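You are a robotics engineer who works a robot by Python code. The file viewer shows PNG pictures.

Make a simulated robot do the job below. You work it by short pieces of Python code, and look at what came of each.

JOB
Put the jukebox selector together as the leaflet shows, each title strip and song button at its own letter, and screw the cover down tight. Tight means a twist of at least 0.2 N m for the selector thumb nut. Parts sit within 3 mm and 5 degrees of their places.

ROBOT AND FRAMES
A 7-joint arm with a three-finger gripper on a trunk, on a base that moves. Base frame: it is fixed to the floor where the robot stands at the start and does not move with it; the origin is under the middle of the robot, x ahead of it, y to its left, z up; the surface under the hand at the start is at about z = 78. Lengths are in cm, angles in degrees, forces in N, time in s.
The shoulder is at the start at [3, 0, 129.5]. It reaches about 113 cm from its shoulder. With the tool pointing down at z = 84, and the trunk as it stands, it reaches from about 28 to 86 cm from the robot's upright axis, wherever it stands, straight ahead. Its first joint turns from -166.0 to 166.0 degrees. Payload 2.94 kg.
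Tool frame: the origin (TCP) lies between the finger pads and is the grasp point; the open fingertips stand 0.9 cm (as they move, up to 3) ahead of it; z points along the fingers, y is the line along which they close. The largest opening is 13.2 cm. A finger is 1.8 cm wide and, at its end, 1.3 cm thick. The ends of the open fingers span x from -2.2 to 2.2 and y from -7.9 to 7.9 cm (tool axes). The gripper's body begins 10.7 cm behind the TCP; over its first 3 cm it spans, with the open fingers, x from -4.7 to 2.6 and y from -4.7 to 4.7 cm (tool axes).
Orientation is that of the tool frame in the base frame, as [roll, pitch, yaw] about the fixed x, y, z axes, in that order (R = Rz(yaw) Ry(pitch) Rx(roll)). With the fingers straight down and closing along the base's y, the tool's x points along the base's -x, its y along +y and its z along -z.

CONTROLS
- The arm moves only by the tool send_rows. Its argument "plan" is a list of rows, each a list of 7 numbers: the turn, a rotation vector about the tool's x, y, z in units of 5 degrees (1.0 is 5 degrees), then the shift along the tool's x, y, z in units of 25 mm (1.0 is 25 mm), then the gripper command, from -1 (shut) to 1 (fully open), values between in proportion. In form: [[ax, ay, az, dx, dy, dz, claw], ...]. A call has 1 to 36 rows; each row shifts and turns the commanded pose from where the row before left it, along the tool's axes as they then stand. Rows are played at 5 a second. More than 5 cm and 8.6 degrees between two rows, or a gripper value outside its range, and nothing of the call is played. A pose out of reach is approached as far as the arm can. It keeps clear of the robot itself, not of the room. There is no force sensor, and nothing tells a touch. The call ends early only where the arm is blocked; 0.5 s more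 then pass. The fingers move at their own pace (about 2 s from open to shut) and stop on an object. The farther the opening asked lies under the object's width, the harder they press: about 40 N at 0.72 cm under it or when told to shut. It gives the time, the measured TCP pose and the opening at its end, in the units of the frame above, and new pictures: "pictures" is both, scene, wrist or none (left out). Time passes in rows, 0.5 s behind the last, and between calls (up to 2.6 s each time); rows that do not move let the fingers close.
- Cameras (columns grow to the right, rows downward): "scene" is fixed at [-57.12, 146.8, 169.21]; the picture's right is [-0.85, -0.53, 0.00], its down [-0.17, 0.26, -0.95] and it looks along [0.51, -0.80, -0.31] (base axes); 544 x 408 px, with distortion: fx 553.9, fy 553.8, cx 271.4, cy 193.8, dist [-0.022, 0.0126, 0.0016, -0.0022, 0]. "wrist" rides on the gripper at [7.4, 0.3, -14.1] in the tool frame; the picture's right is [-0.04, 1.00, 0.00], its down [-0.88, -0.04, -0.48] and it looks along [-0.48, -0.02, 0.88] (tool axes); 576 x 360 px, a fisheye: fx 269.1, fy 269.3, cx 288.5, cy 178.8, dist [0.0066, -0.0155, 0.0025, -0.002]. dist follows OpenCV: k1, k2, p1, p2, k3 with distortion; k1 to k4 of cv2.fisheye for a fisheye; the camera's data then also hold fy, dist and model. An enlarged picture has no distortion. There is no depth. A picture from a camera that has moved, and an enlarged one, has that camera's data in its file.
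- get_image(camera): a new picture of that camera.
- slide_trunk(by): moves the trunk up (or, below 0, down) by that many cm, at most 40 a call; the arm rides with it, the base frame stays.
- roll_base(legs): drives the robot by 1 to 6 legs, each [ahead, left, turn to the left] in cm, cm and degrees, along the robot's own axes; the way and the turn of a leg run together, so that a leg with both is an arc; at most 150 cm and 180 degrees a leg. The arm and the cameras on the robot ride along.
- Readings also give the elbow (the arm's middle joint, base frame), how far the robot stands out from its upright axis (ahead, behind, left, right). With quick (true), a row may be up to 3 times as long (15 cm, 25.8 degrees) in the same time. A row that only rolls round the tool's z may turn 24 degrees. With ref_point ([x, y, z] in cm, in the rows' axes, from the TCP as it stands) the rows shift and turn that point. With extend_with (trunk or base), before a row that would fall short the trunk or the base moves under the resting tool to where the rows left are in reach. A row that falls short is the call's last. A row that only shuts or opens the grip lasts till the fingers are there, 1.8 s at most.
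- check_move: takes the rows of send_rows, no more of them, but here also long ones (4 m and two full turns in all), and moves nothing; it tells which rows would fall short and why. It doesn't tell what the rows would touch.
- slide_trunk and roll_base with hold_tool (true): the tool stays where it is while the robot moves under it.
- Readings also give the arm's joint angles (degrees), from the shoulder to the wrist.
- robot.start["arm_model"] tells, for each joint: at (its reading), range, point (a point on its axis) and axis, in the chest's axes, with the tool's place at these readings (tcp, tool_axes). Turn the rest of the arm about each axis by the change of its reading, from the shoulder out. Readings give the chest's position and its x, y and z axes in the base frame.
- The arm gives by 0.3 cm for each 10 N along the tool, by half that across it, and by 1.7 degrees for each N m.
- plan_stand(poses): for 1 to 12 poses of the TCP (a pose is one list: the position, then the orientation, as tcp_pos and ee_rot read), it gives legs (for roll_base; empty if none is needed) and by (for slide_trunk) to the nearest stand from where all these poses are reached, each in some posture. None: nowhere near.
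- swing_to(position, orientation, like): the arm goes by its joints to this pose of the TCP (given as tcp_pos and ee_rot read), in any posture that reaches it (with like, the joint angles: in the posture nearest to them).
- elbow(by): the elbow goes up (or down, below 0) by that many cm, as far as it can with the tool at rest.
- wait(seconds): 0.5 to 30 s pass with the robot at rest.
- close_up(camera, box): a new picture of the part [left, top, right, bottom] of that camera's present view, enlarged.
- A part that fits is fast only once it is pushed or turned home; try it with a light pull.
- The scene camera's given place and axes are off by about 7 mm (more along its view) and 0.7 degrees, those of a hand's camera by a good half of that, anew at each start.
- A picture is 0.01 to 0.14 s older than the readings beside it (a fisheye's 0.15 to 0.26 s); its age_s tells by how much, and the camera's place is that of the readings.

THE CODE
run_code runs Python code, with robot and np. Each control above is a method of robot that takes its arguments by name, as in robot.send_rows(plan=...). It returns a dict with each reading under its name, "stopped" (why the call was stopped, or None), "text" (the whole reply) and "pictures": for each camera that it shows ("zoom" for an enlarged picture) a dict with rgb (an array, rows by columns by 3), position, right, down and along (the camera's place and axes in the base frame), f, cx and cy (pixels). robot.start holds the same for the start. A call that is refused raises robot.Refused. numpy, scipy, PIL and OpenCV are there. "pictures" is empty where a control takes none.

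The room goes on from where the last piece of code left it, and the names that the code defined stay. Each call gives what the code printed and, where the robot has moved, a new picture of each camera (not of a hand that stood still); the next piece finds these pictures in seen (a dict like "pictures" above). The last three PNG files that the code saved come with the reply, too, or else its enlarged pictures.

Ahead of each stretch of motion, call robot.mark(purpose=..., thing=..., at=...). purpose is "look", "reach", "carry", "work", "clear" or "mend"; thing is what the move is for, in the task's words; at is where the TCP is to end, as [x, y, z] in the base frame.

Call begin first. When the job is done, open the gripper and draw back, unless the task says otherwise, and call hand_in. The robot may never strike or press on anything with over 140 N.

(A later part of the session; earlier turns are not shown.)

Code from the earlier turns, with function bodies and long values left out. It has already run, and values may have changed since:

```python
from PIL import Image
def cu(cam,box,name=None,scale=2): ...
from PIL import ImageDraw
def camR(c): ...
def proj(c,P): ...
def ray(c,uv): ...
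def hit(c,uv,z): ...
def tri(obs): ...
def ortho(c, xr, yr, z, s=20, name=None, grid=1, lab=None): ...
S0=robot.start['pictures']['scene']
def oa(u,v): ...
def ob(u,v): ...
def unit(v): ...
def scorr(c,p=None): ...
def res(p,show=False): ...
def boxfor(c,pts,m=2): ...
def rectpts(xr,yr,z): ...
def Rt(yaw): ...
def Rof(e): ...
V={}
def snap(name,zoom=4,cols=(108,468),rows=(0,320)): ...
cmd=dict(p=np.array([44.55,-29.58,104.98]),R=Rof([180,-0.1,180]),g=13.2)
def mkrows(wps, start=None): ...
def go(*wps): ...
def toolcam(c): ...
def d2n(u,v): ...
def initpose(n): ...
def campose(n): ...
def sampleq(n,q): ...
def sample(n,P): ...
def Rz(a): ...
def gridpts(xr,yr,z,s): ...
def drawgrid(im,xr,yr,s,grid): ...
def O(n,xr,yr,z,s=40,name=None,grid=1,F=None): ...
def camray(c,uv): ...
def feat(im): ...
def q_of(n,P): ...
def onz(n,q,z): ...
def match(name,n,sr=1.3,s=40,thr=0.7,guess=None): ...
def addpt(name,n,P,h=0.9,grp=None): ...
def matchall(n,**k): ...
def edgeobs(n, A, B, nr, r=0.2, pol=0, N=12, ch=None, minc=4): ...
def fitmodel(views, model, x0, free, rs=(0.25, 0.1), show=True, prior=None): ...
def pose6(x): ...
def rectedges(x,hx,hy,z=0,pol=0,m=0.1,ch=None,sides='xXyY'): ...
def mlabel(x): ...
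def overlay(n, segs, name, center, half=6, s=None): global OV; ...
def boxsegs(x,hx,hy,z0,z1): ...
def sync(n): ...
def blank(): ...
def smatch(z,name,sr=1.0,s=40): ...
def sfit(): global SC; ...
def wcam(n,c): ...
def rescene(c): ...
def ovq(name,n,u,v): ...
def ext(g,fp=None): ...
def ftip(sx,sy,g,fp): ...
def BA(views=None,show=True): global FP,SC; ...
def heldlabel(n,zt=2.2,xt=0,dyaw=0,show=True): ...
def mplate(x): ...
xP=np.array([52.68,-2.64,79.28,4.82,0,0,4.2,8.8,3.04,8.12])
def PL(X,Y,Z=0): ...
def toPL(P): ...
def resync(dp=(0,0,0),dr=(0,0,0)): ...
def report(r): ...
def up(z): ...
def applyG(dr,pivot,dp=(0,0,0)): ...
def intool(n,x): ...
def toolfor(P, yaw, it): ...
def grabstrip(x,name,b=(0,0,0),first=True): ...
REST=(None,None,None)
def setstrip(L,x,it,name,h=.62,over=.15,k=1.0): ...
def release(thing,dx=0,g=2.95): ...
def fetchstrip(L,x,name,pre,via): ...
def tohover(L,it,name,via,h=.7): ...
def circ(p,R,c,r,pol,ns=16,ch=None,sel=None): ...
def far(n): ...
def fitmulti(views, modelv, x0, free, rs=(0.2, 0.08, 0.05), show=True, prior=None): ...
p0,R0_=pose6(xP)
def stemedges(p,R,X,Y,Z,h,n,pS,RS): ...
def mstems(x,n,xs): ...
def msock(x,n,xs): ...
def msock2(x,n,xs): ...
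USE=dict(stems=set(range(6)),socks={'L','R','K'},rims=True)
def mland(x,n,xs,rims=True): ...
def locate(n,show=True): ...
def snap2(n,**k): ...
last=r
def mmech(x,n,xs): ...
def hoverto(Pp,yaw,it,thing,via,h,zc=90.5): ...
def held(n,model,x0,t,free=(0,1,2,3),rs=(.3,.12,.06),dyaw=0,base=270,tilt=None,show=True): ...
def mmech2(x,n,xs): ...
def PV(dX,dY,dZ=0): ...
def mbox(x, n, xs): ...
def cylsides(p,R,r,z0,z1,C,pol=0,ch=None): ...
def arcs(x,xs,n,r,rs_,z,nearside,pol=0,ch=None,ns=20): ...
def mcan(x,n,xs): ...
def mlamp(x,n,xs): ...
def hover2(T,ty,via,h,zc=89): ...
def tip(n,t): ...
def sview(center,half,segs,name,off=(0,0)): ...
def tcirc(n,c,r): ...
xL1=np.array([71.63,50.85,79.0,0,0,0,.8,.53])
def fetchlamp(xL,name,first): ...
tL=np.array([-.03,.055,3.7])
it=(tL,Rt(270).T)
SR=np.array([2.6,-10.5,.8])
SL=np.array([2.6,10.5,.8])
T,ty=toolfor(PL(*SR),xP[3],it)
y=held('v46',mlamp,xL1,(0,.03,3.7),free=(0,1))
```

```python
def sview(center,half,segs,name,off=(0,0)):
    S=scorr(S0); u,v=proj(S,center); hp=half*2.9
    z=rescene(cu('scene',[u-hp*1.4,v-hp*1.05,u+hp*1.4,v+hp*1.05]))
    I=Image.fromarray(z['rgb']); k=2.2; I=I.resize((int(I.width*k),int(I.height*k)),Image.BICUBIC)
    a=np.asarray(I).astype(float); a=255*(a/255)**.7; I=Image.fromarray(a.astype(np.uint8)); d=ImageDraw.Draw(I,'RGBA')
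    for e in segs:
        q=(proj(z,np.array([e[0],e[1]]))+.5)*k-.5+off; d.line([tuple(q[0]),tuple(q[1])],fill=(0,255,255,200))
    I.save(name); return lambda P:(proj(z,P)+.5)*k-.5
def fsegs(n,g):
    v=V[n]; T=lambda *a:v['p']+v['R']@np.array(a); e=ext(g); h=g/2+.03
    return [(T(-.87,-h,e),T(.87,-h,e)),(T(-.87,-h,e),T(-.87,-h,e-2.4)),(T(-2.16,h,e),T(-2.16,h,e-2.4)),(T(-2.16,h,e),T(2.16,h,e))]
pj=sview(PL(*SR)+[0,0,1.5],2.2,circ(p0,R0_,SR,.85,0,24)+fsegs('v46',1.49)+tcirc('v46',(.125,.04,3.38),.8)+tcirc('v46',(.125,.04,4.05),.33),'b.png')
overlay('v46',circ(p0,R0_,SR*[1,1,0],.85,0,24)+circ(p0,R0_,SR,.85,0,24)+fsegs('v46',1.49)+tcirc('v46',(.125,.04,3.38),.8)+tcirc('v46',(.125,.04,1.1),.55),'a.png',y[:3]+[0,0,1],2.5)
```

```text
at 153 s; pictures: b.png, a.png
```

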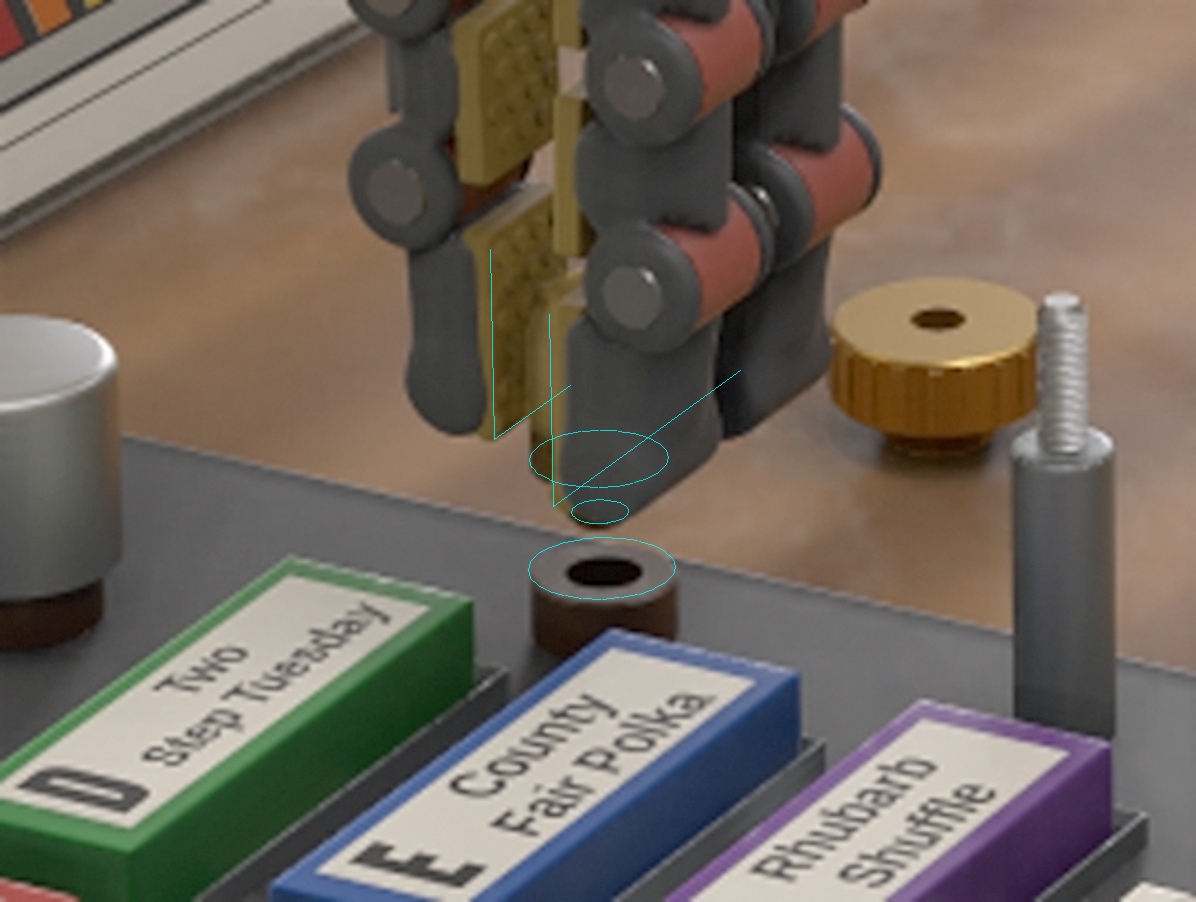

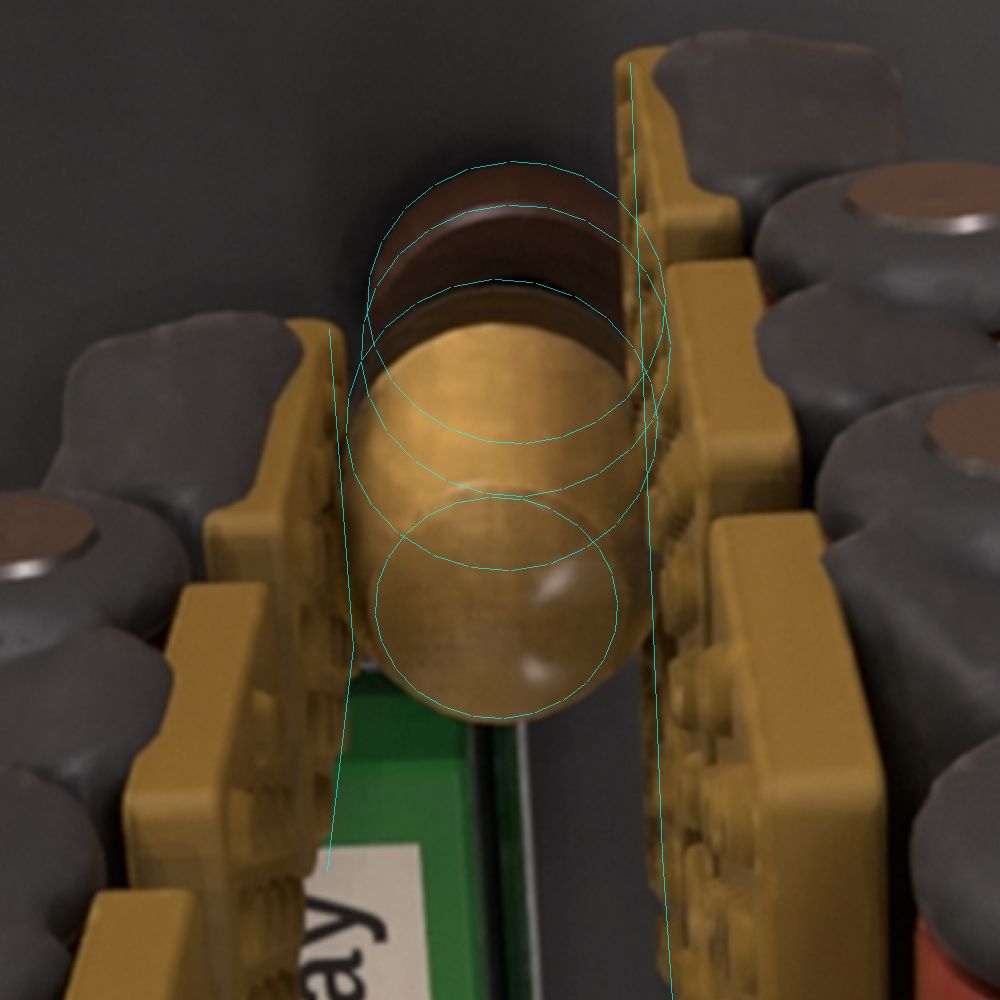

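```python
tL=np.array([.11,.04,3.38]); p=cmd['p'].copy(); dd=PV(-.07,.02)
go((p+dd+[0,0,-.4],None,None),(p+dd+[0,0,-1.0],None,None,.2),REST)
snap2('v47'); locate('v47'); print(tip('v47',tL)-SR)
pj=sview(PL(*SR)+[0,0,1.5],2.2,[],'b.png')
```

```text
t 154.5 tcp [56.11, -12.74, 83.85] [179.8, 0.0, -85.3] gap 1.49 err [-0.03 -0.04 -0.03] [-0.02  0.2  -0.12] stop None J [28.1, 20.1, 37.7, 86.7, 0.0, 35.3, -122.7]
v47 cam in tool [  7.39   0.24 -14.11] [[-0.0419, 0.9991, 0.0011], [-0.8784, -0.0363, -0.4765], [-0.476, -0.021, 0.8792]] 9 5.6
fit [52.682, -2.565, 79.148, 4.794, 0.0, 0.0] n 158 inl 142 med 0.005
tcp - cmd [ 0.01 -0.1   0.12] [-0.01  0.15 -0.04]
[-0.05 -0.02  0.54]
at 155 s; pictures: scene, wrist, b.png
```

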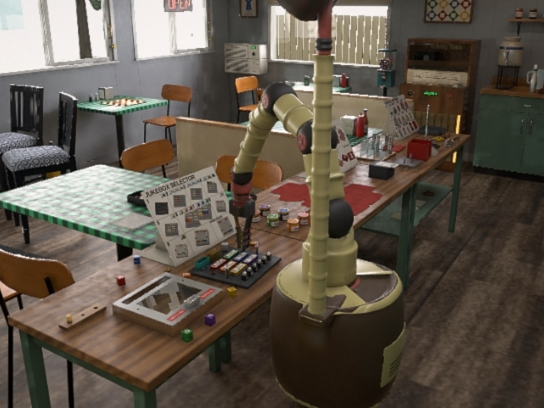

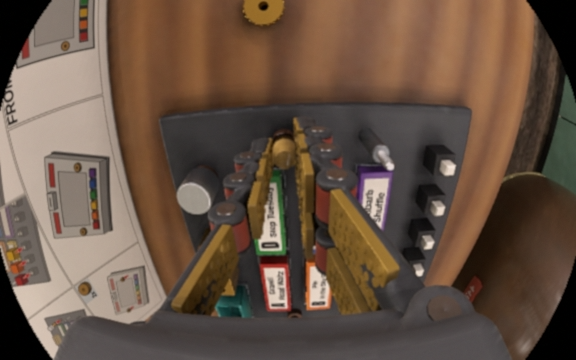

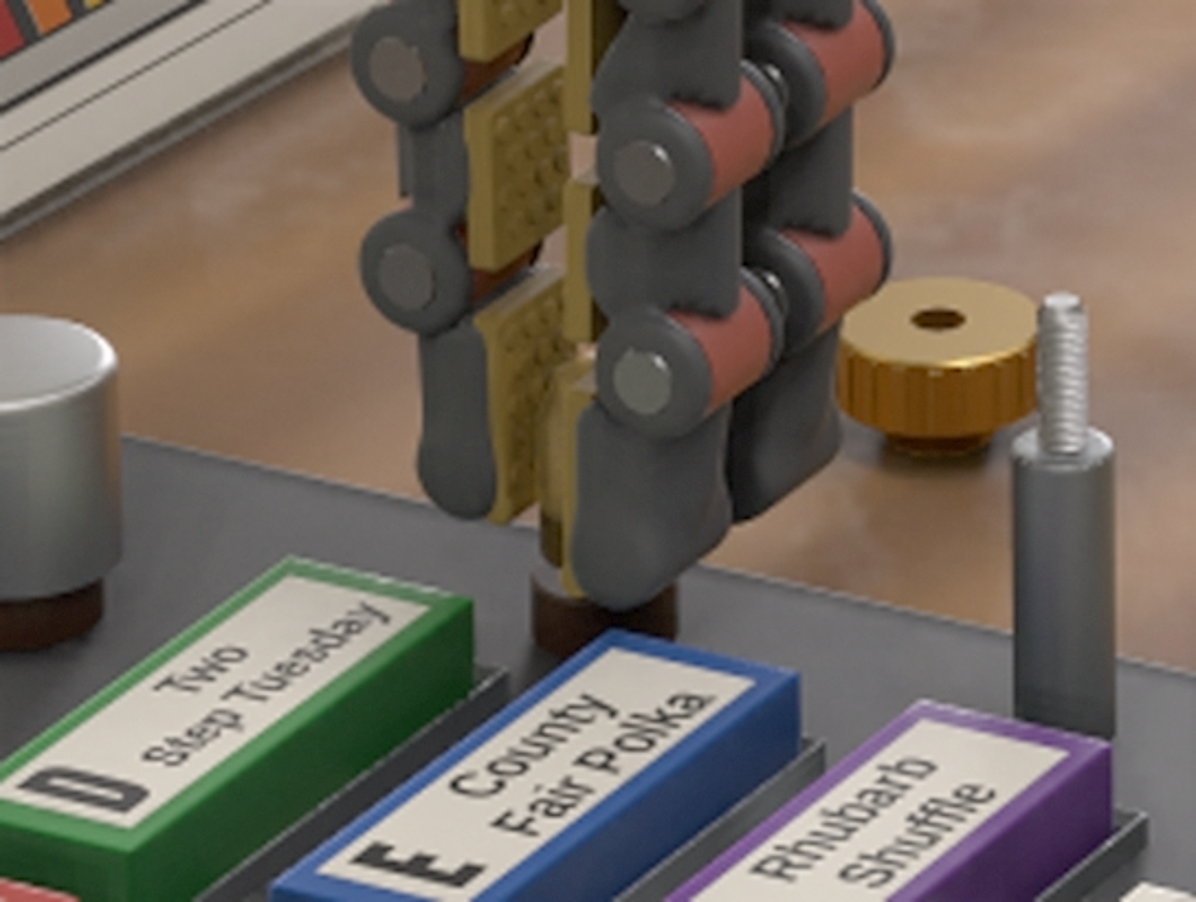

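```python
robot.mark(purpose='work',thing='lamp',at=up(83.5))
p=cmd['p'].copy()
go((p+[0,0,-.9],None,None,.3),REST)
pj=sview(PL(*SR)+[0,0,1.5],2.2,[],'a.png')
go((p+[0,0,-.15],None,None,.4),REST)
pj=sview(PL(*SR)+[0,0,1.5],2.2,[],'b.png')
```

```text
t 155.4 tcp [56.21, -12.66, 83.63] [179.8, 0.3, -85.3] gap 1.49 err [0.07 0.04 0.65] [ 0.28  0.22 -0.12] stop None J [28.1, 20.8, 37.6, 86.2, 0.4, 35.6, -123.0]
t 156.2 tcp [56.11, -12.69, 83.74] [-180.0, -0.1, -85.2] gap 1.49 err [-0.03  0.01  0.01] [-0.1  -0.01 -0.02] stop None J [28.1, 20.0, 37.8, 86.9, 0.0, 34.9, -122.8]
at 156 s; pictures: scene, wrist, a.png, b.png
```

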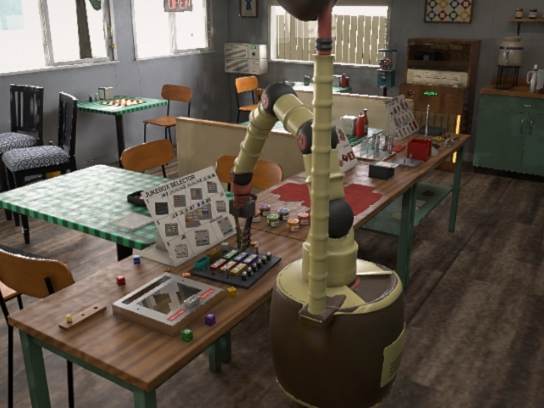

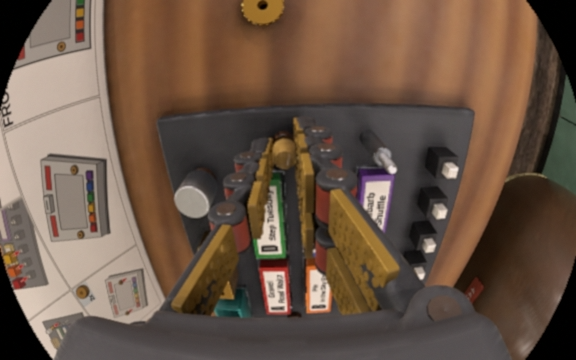

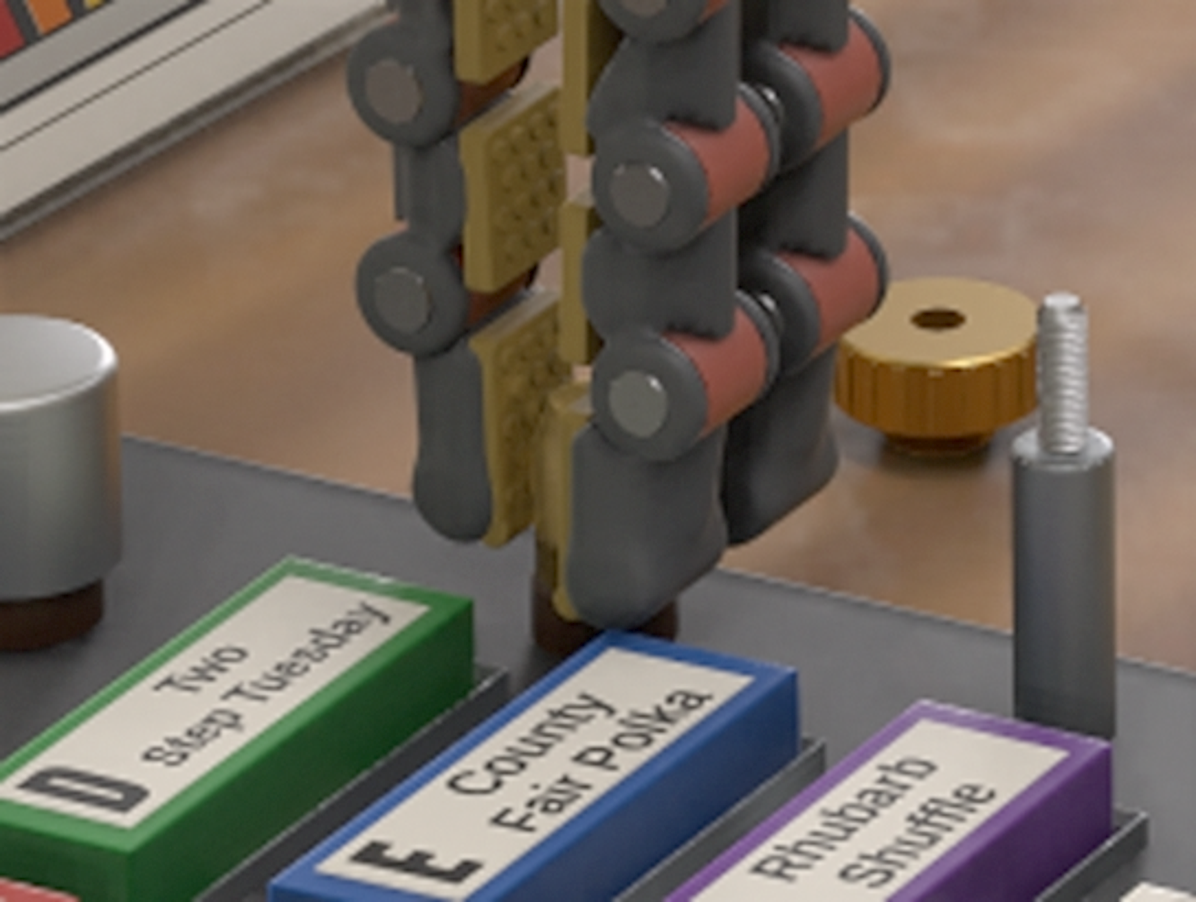

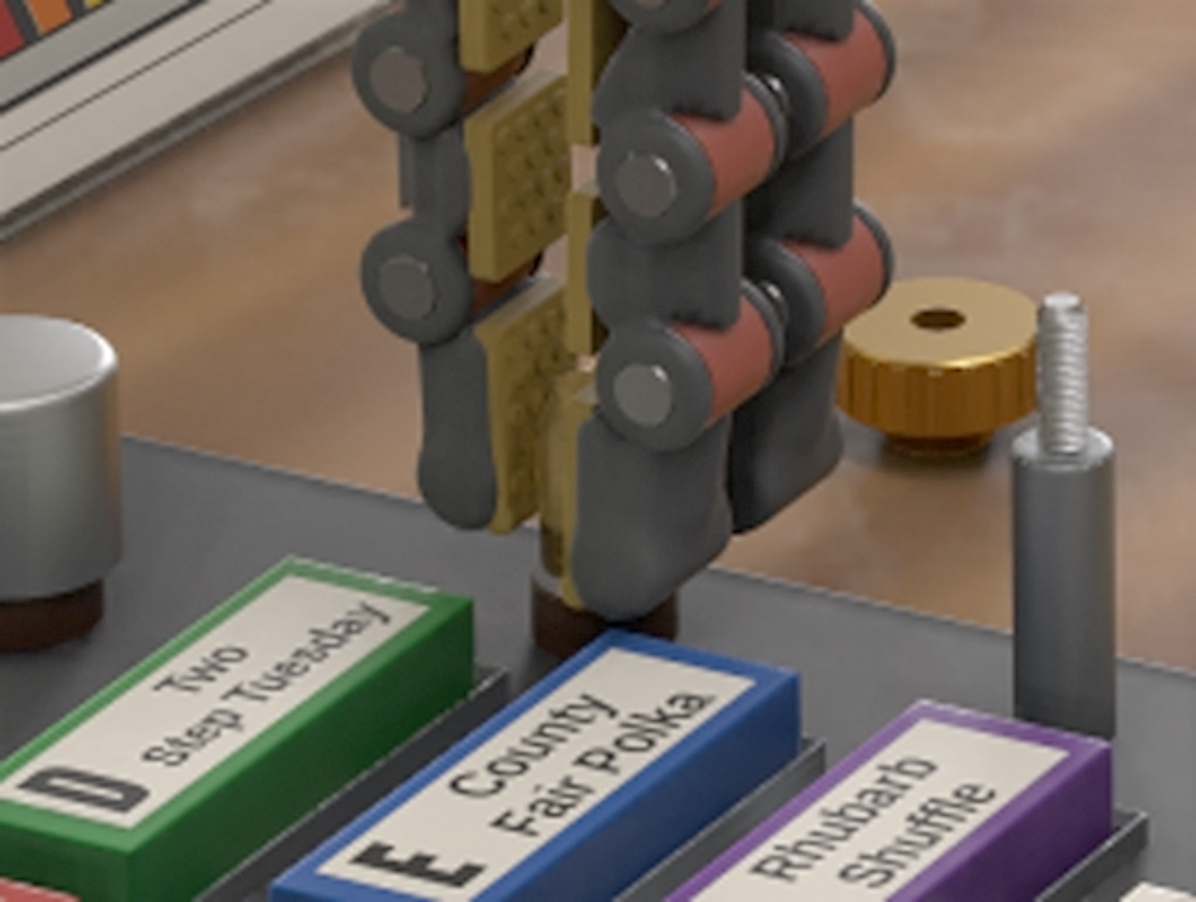

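```python
robot.mark(purpose='mend',thing='lamp',at=up(83.4))
ax=cmd['p']+cmd['R']@tL; R2=Rz(25)@cmd['R']; p2=ax-R2@tL
go((p2+[0,0,.05],R2,None),(p2+[0,0,-.8],None,None,.3),REST)
pj=sview(PL(*SR)+[0,0,1.5],2.2,[],'a.png')
go((p2+[0,0,-.05],None,None,.4),REST)
pj=sview(PL(*SR)+[0,0,1.5],2.2,[],'b.png')
```

```text
t 157.7 tcp [56.01, -12.65, 83.42] [-179.9, 0.0, -60.4] gap 1.49 err [-0.08  0.04  0.49] [ 0.05 -0.09 -0.22] stop None J [28.3, 20.5, 37.8, 86.6, 0.6, 34.9, -148.3]
t 158.6 tcp [56.06, -12.6, 83.56] [-179.9, 0.0, -60.4] gap 1.49 err [-0.03  0.09 -0.12] [ 0.05 -0.09 -0.22] stop None J [28.2, 20.0, 37.8, 87.0, 0.5, 34.8, -148.0]
at 159 s; pictures: scene, wrist, a.png, b.png
```

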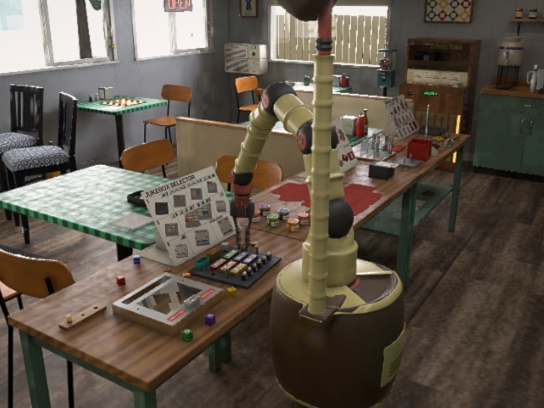

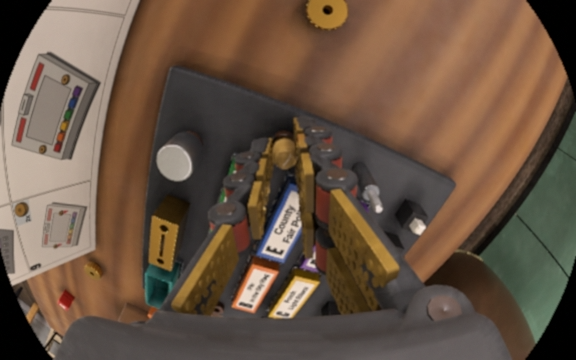

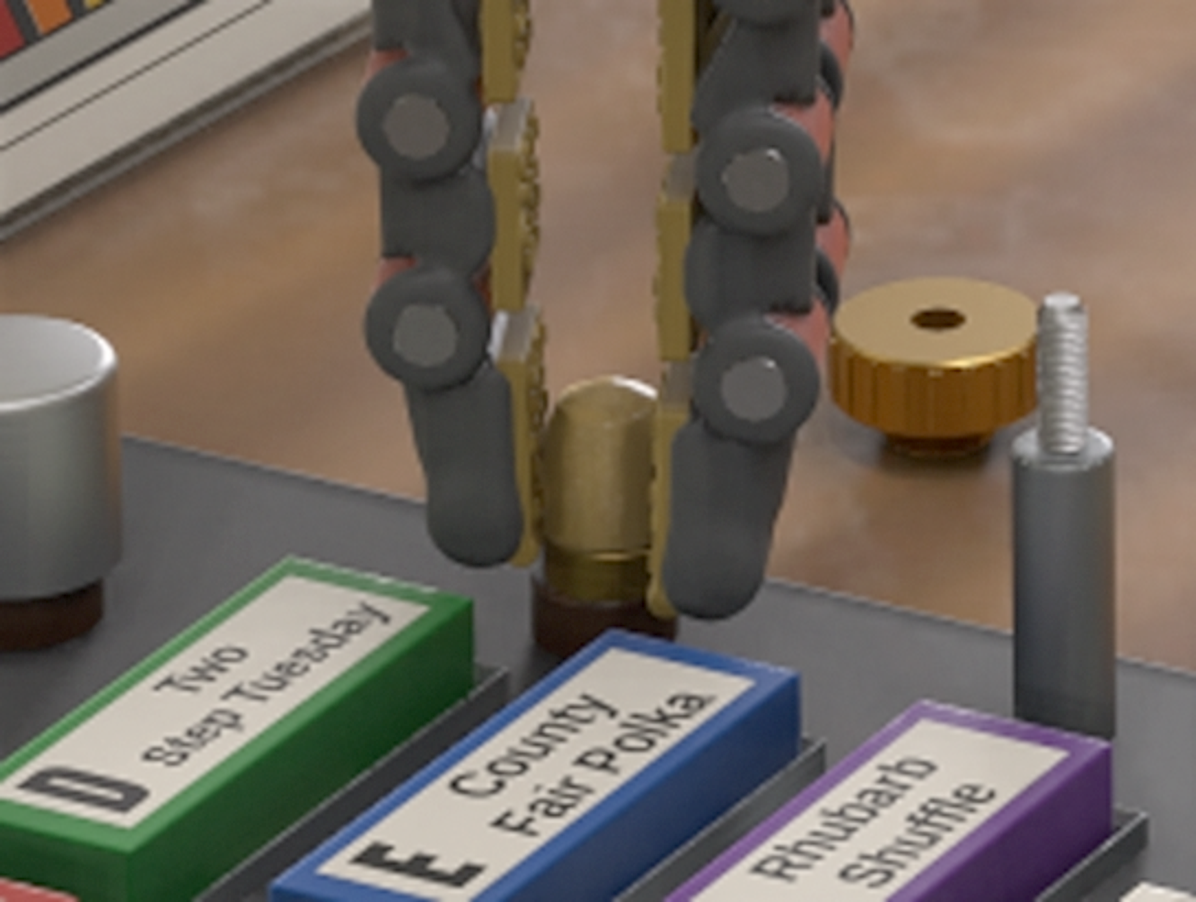

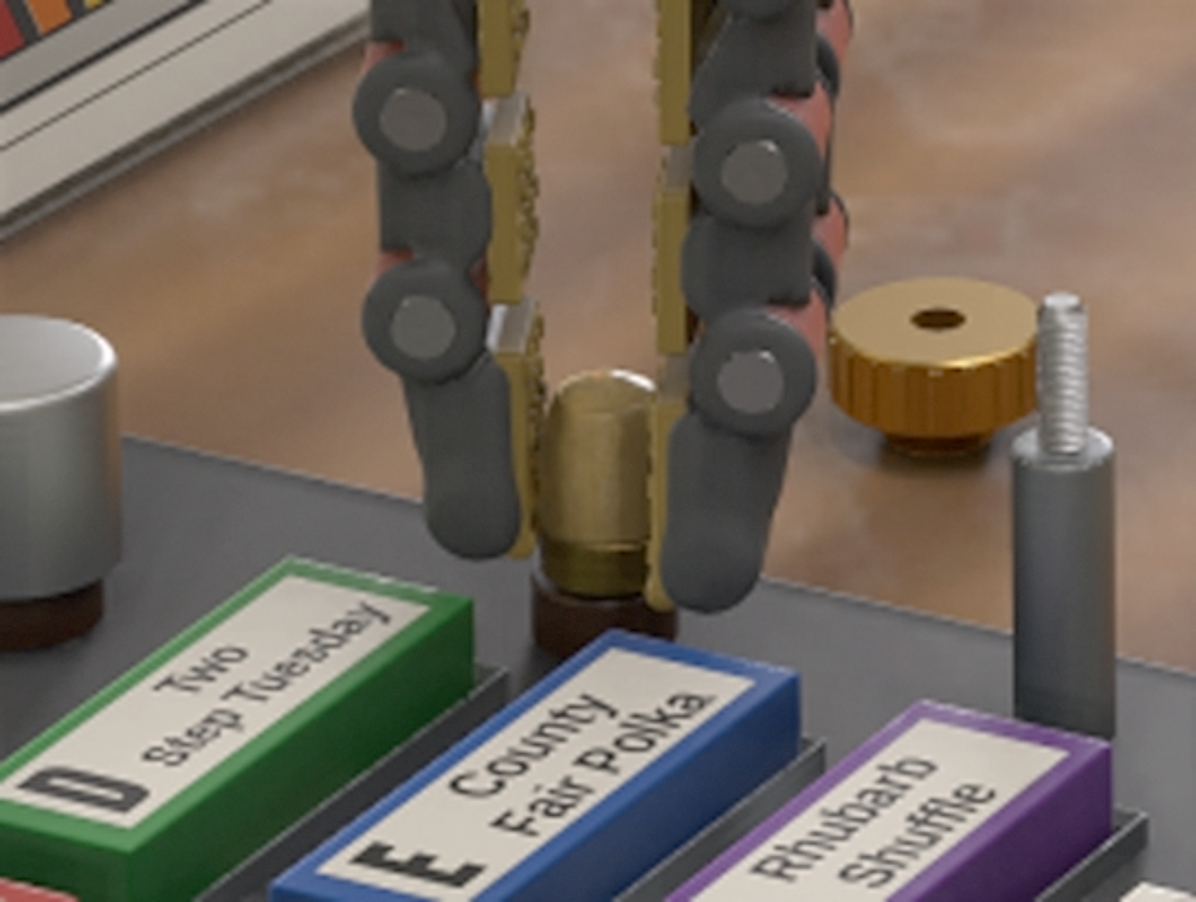

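```python
robot.mark(purpose='work',thing='lamp',at=up(83.4))
go((p2+[0,0,-.95],None,None,.3),REST)
pj=sview(PL(*SR)+[0,0,1.5],2.2,[],'a.png')
robot.mark(purpose='clear',thing='lamp',at=up(87))
go((p2+[0,0,-.45],None,None),(p2+[0,0,-.3],None,2.6),REST,(up(87),None,None,2))
pj=sview(PL(*SR)+[0,0,1.5],2.2,[],'b.png')
```

```text
t 159.5 tcp [56.06, -12.65, 83.5] [-180.0, 0.1, -60.4] gap 1.49 err [-0.03  0.04  0.72] [ 0.09  0.05 -0.22] stop None J [28.0, 20.6, 37.8, 86.5, 0.1, 34.9, -147.6]
t 161.0 tcp [56.1, -12.48, 87.16] [-180.0, 0.2, -60.4] gap 2.6 err [0.01 0.21 0.16] [ 0.17  0.1  -0.22] stop None J [28.0, 17.3, 36.4, 88.0, 0.1, 38.2, -147.6]
at 161 s; pictures: scene, wrist, a.png, b.png
```

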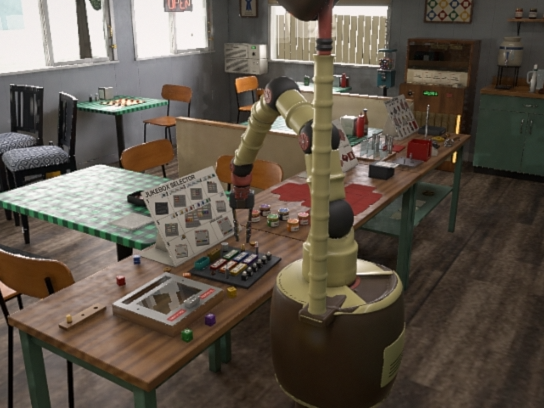

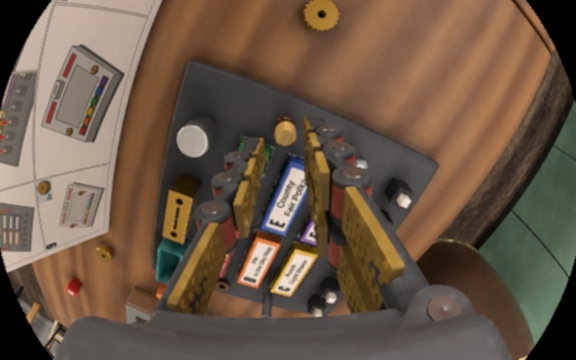

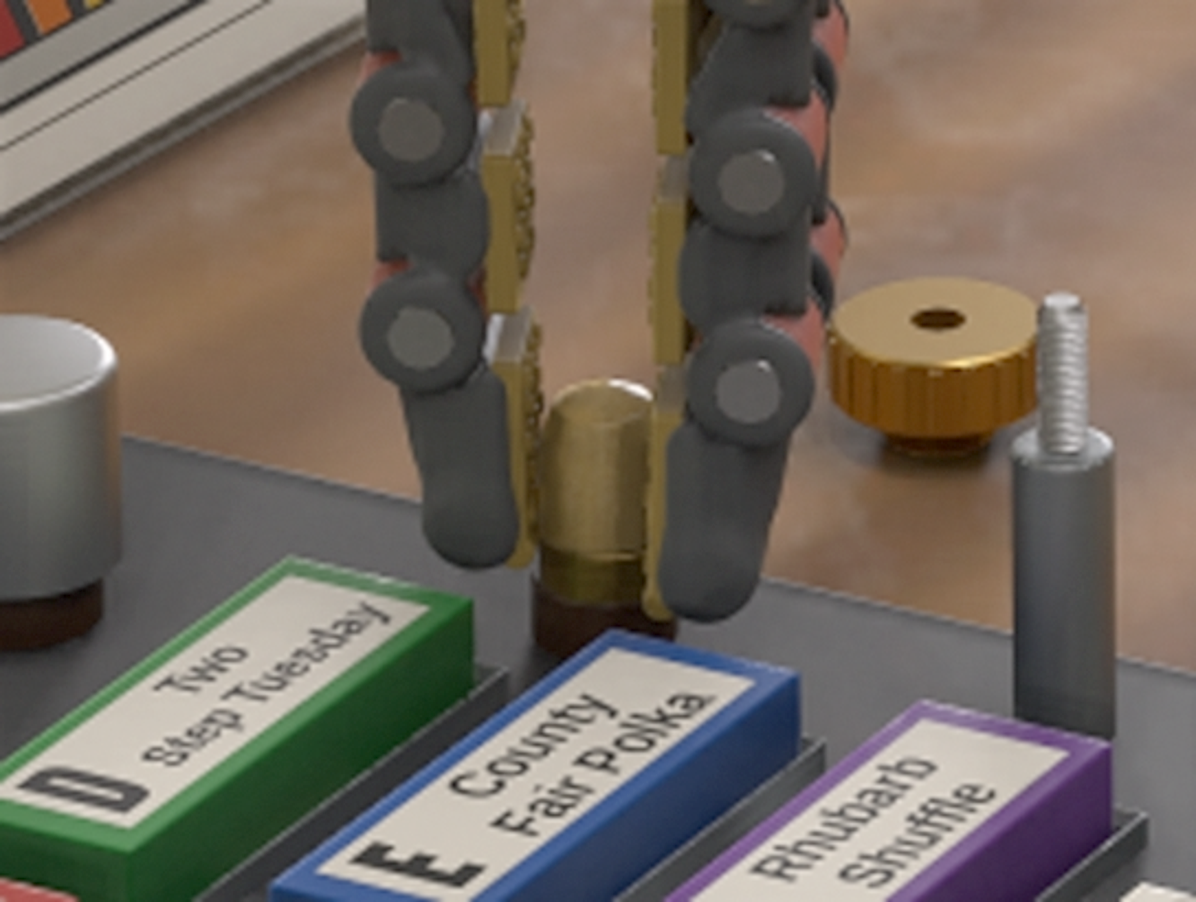

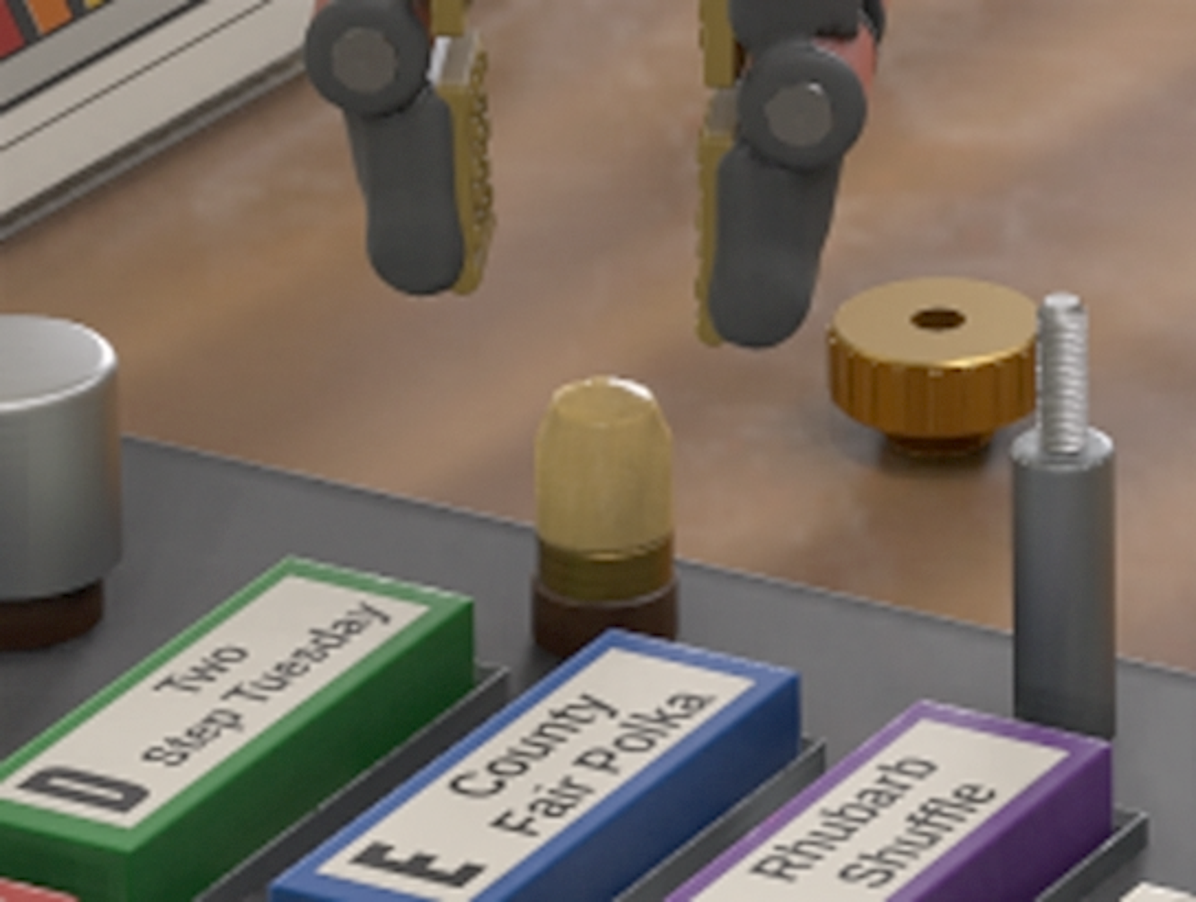

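```python
G=np.array([71.6,55.75,82.98])
robot.mark(purpose='reach',thing='lamp',at=list(G))
go(([56.5,-10.5,89.5],None,2.8),([G[0]-.3,G[1]-1.5,89.3],303,None),(G+[0,0,4],None,None,3),(G+[0,0,1.6],None,None,1.2),(G,None,None,.6),REST,(None,None,1.0))
snap2('v48'); y=held('v48',mlamp,xL1,(0,0.03,3.78),free=(0,1)); assert last['finger_gap']>1.3
tL=V['v48']['R'].T@(y[:3]-V['v48']['p'])
T=PL(*SL)-Rt(305)@tL
robot.mark(purpose='carry',thing='lamp',at=list(T))
hover2(T+[0,.12,0],305,[(up(84.4),None,None,.5),(up(87.8),None,None,1.8),([69.5,51,90.3],None,None)],1.15,90.5)
snap2('v49'); USE['socks']=set(); locate('v49')
y=held('v49',mlamp,xL1,tL,free=(0,1)); tL=V['v49']['R'].T@(y[:3]-V['v49']['p']); print(tip('v49',tL)-SL)
overlay('v49',circ(p0,R0_,SL*[1,1,0],.85,0,24)+circ(p0,R0_,SL,.85,0,24)+tcirc('v49',tL,.8)+mland(xP,'v49',xP),'a.png',y[:3]+[0,0,1],5)
pj=sview(PL(*SL)+[0,0,1.5],2.2,circ(p0,R0_,SL,.85,0,24)+fsegs('v49',1.49)+tcirc('v49',tL,.8),'b.png')
```

```text
t 167.8 tcp [71.83, 55.75, 83.02] [179.9, 0.1, -57.1] gap 1.49 err [0.23 0.   0.04] [ 0.03  0.14 -0.1 ] stop None J [-32.4, 52.2, 20.1, 50.4, 0.1, 57.0, -90.4]
v48 cam in tool [  7.45   0.46 -14.05] [[-0.0432, 0.9991, 0.0015], [-0.8795, -0.0373, -0.4745], [-0.474, -0.0218, 0.8802]] 9 6.0
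fit [71.741, 55.602, 79.219, 32.916, 0.042, 0.042, 0.8, 0.53] n 17 inl 15 med 0.007
in tool [0.05 0.08 3.78]
t 173.4 tcp [54.36, 8.42, 84.94] [179.7, 0.0, -55.1] gap 1.49 err [-0.07  0.18 -0.07] [-0.17  0.25 -0.1 ] stop None J [6.6, 9.8, 41.2, 98.7, -0.1, 30.3, -131.3]
v49 cam in tool [  7.67   0.37 -14.17] [[-0.0435, 0.9991, 0.0011], [-0.8792, -0.0378, -0.4749], [-0.4744, -0.0216, 0.88]] 9 6.7
fit [52.79, -2.503, 79.181, 4.834, 0.0, 0.0] n 231 inl 209 med 0.007
tcp - cmd [-0.11 -0.09  0.07] [-0.18  0.18 -0.11]
fit [54.273, 8.067, 81.298, 34.892, -0.046, 0.253, 0.8, 0.53] n 18 inl 15 med 0.006
in tool [0.04 0.06 3.78]
[-0.11  0.04  1.22]
at 173 s; pictures: scene, wrist, a.png, b.png
```

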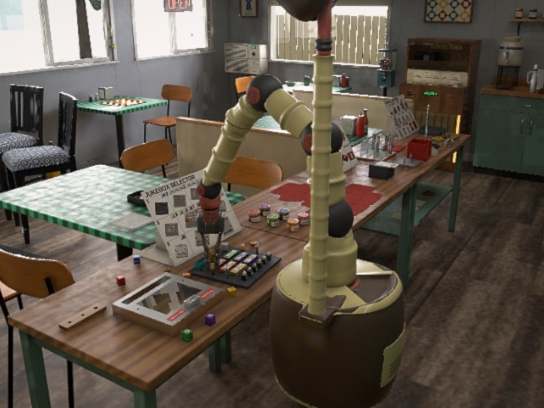

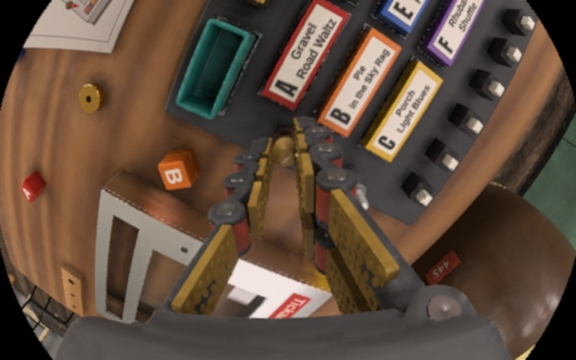

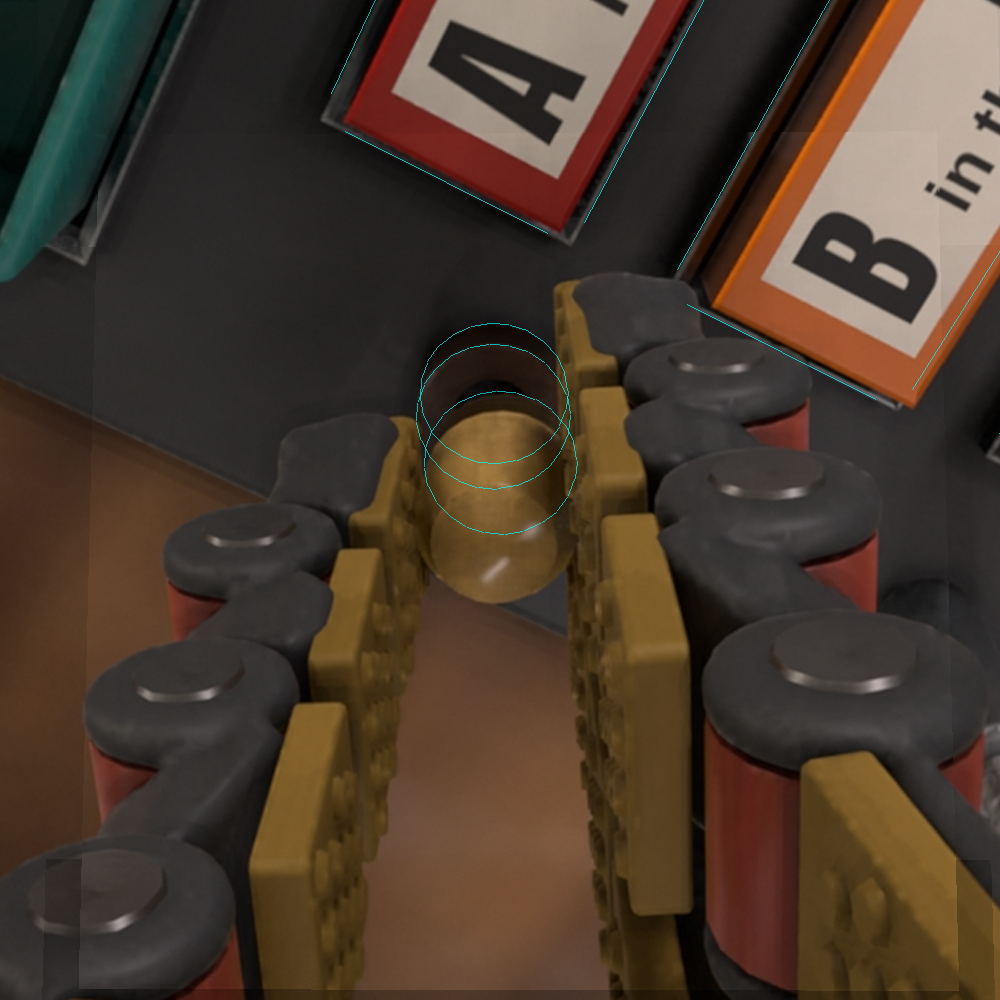

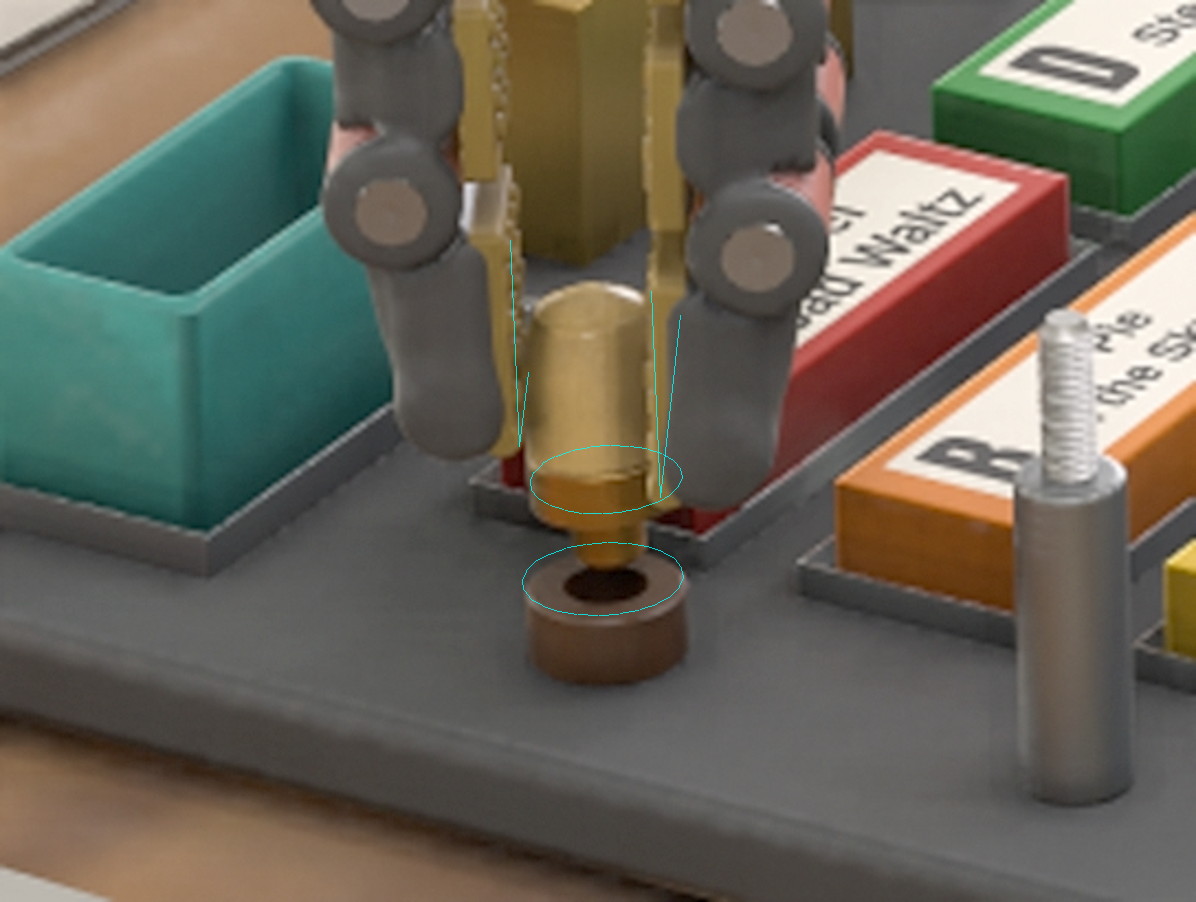

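```python
p=cmd['p'].copy(); dd=PV(.08,-.04)
r=go((p+dd+[0,0,-.2],None,None),(p+dd+[0,0,-.8],None,None,.2),REST)
pj=sview(PL(*SL)+[0,0,1.5],2.2,[],'a.png')
if r['tcp_pos'][2]-cmd['p'][2]<.17:
    robot.mark(purpose='work',thing='lamp',at=up(83.85))
    go((p+dd+[0,0,-1.7],None,None,.3),REST)
    pj=sview(PL(*SL)+[0,0,1.5],2.2,[],'b.png')
```

```text
t 174.5 tcp [54.36, 8.38, 84.18] [179.7, 0.0, -55.1] gap 1.49 err [-0.15  0.17 -0.03] [-0.17  0.25 -0.1 ] stop None J [6.7, 10.5, 41.6, 98.3, -0.1, 29.5, -131.4]
t 175.4 tcp [54.44, 8.32, 83.92] [179.6, 0.0, -55.1] gap 1.49 err [-0.07  0.11  0.61] [-0.23  0.33 -0.1 ] stop None J [6.6, 11.2, 41.7, 97.8, -0.3, 29.4, -131.3]
at 175 s; pictures: scene, wrist, a.png, b.png
```

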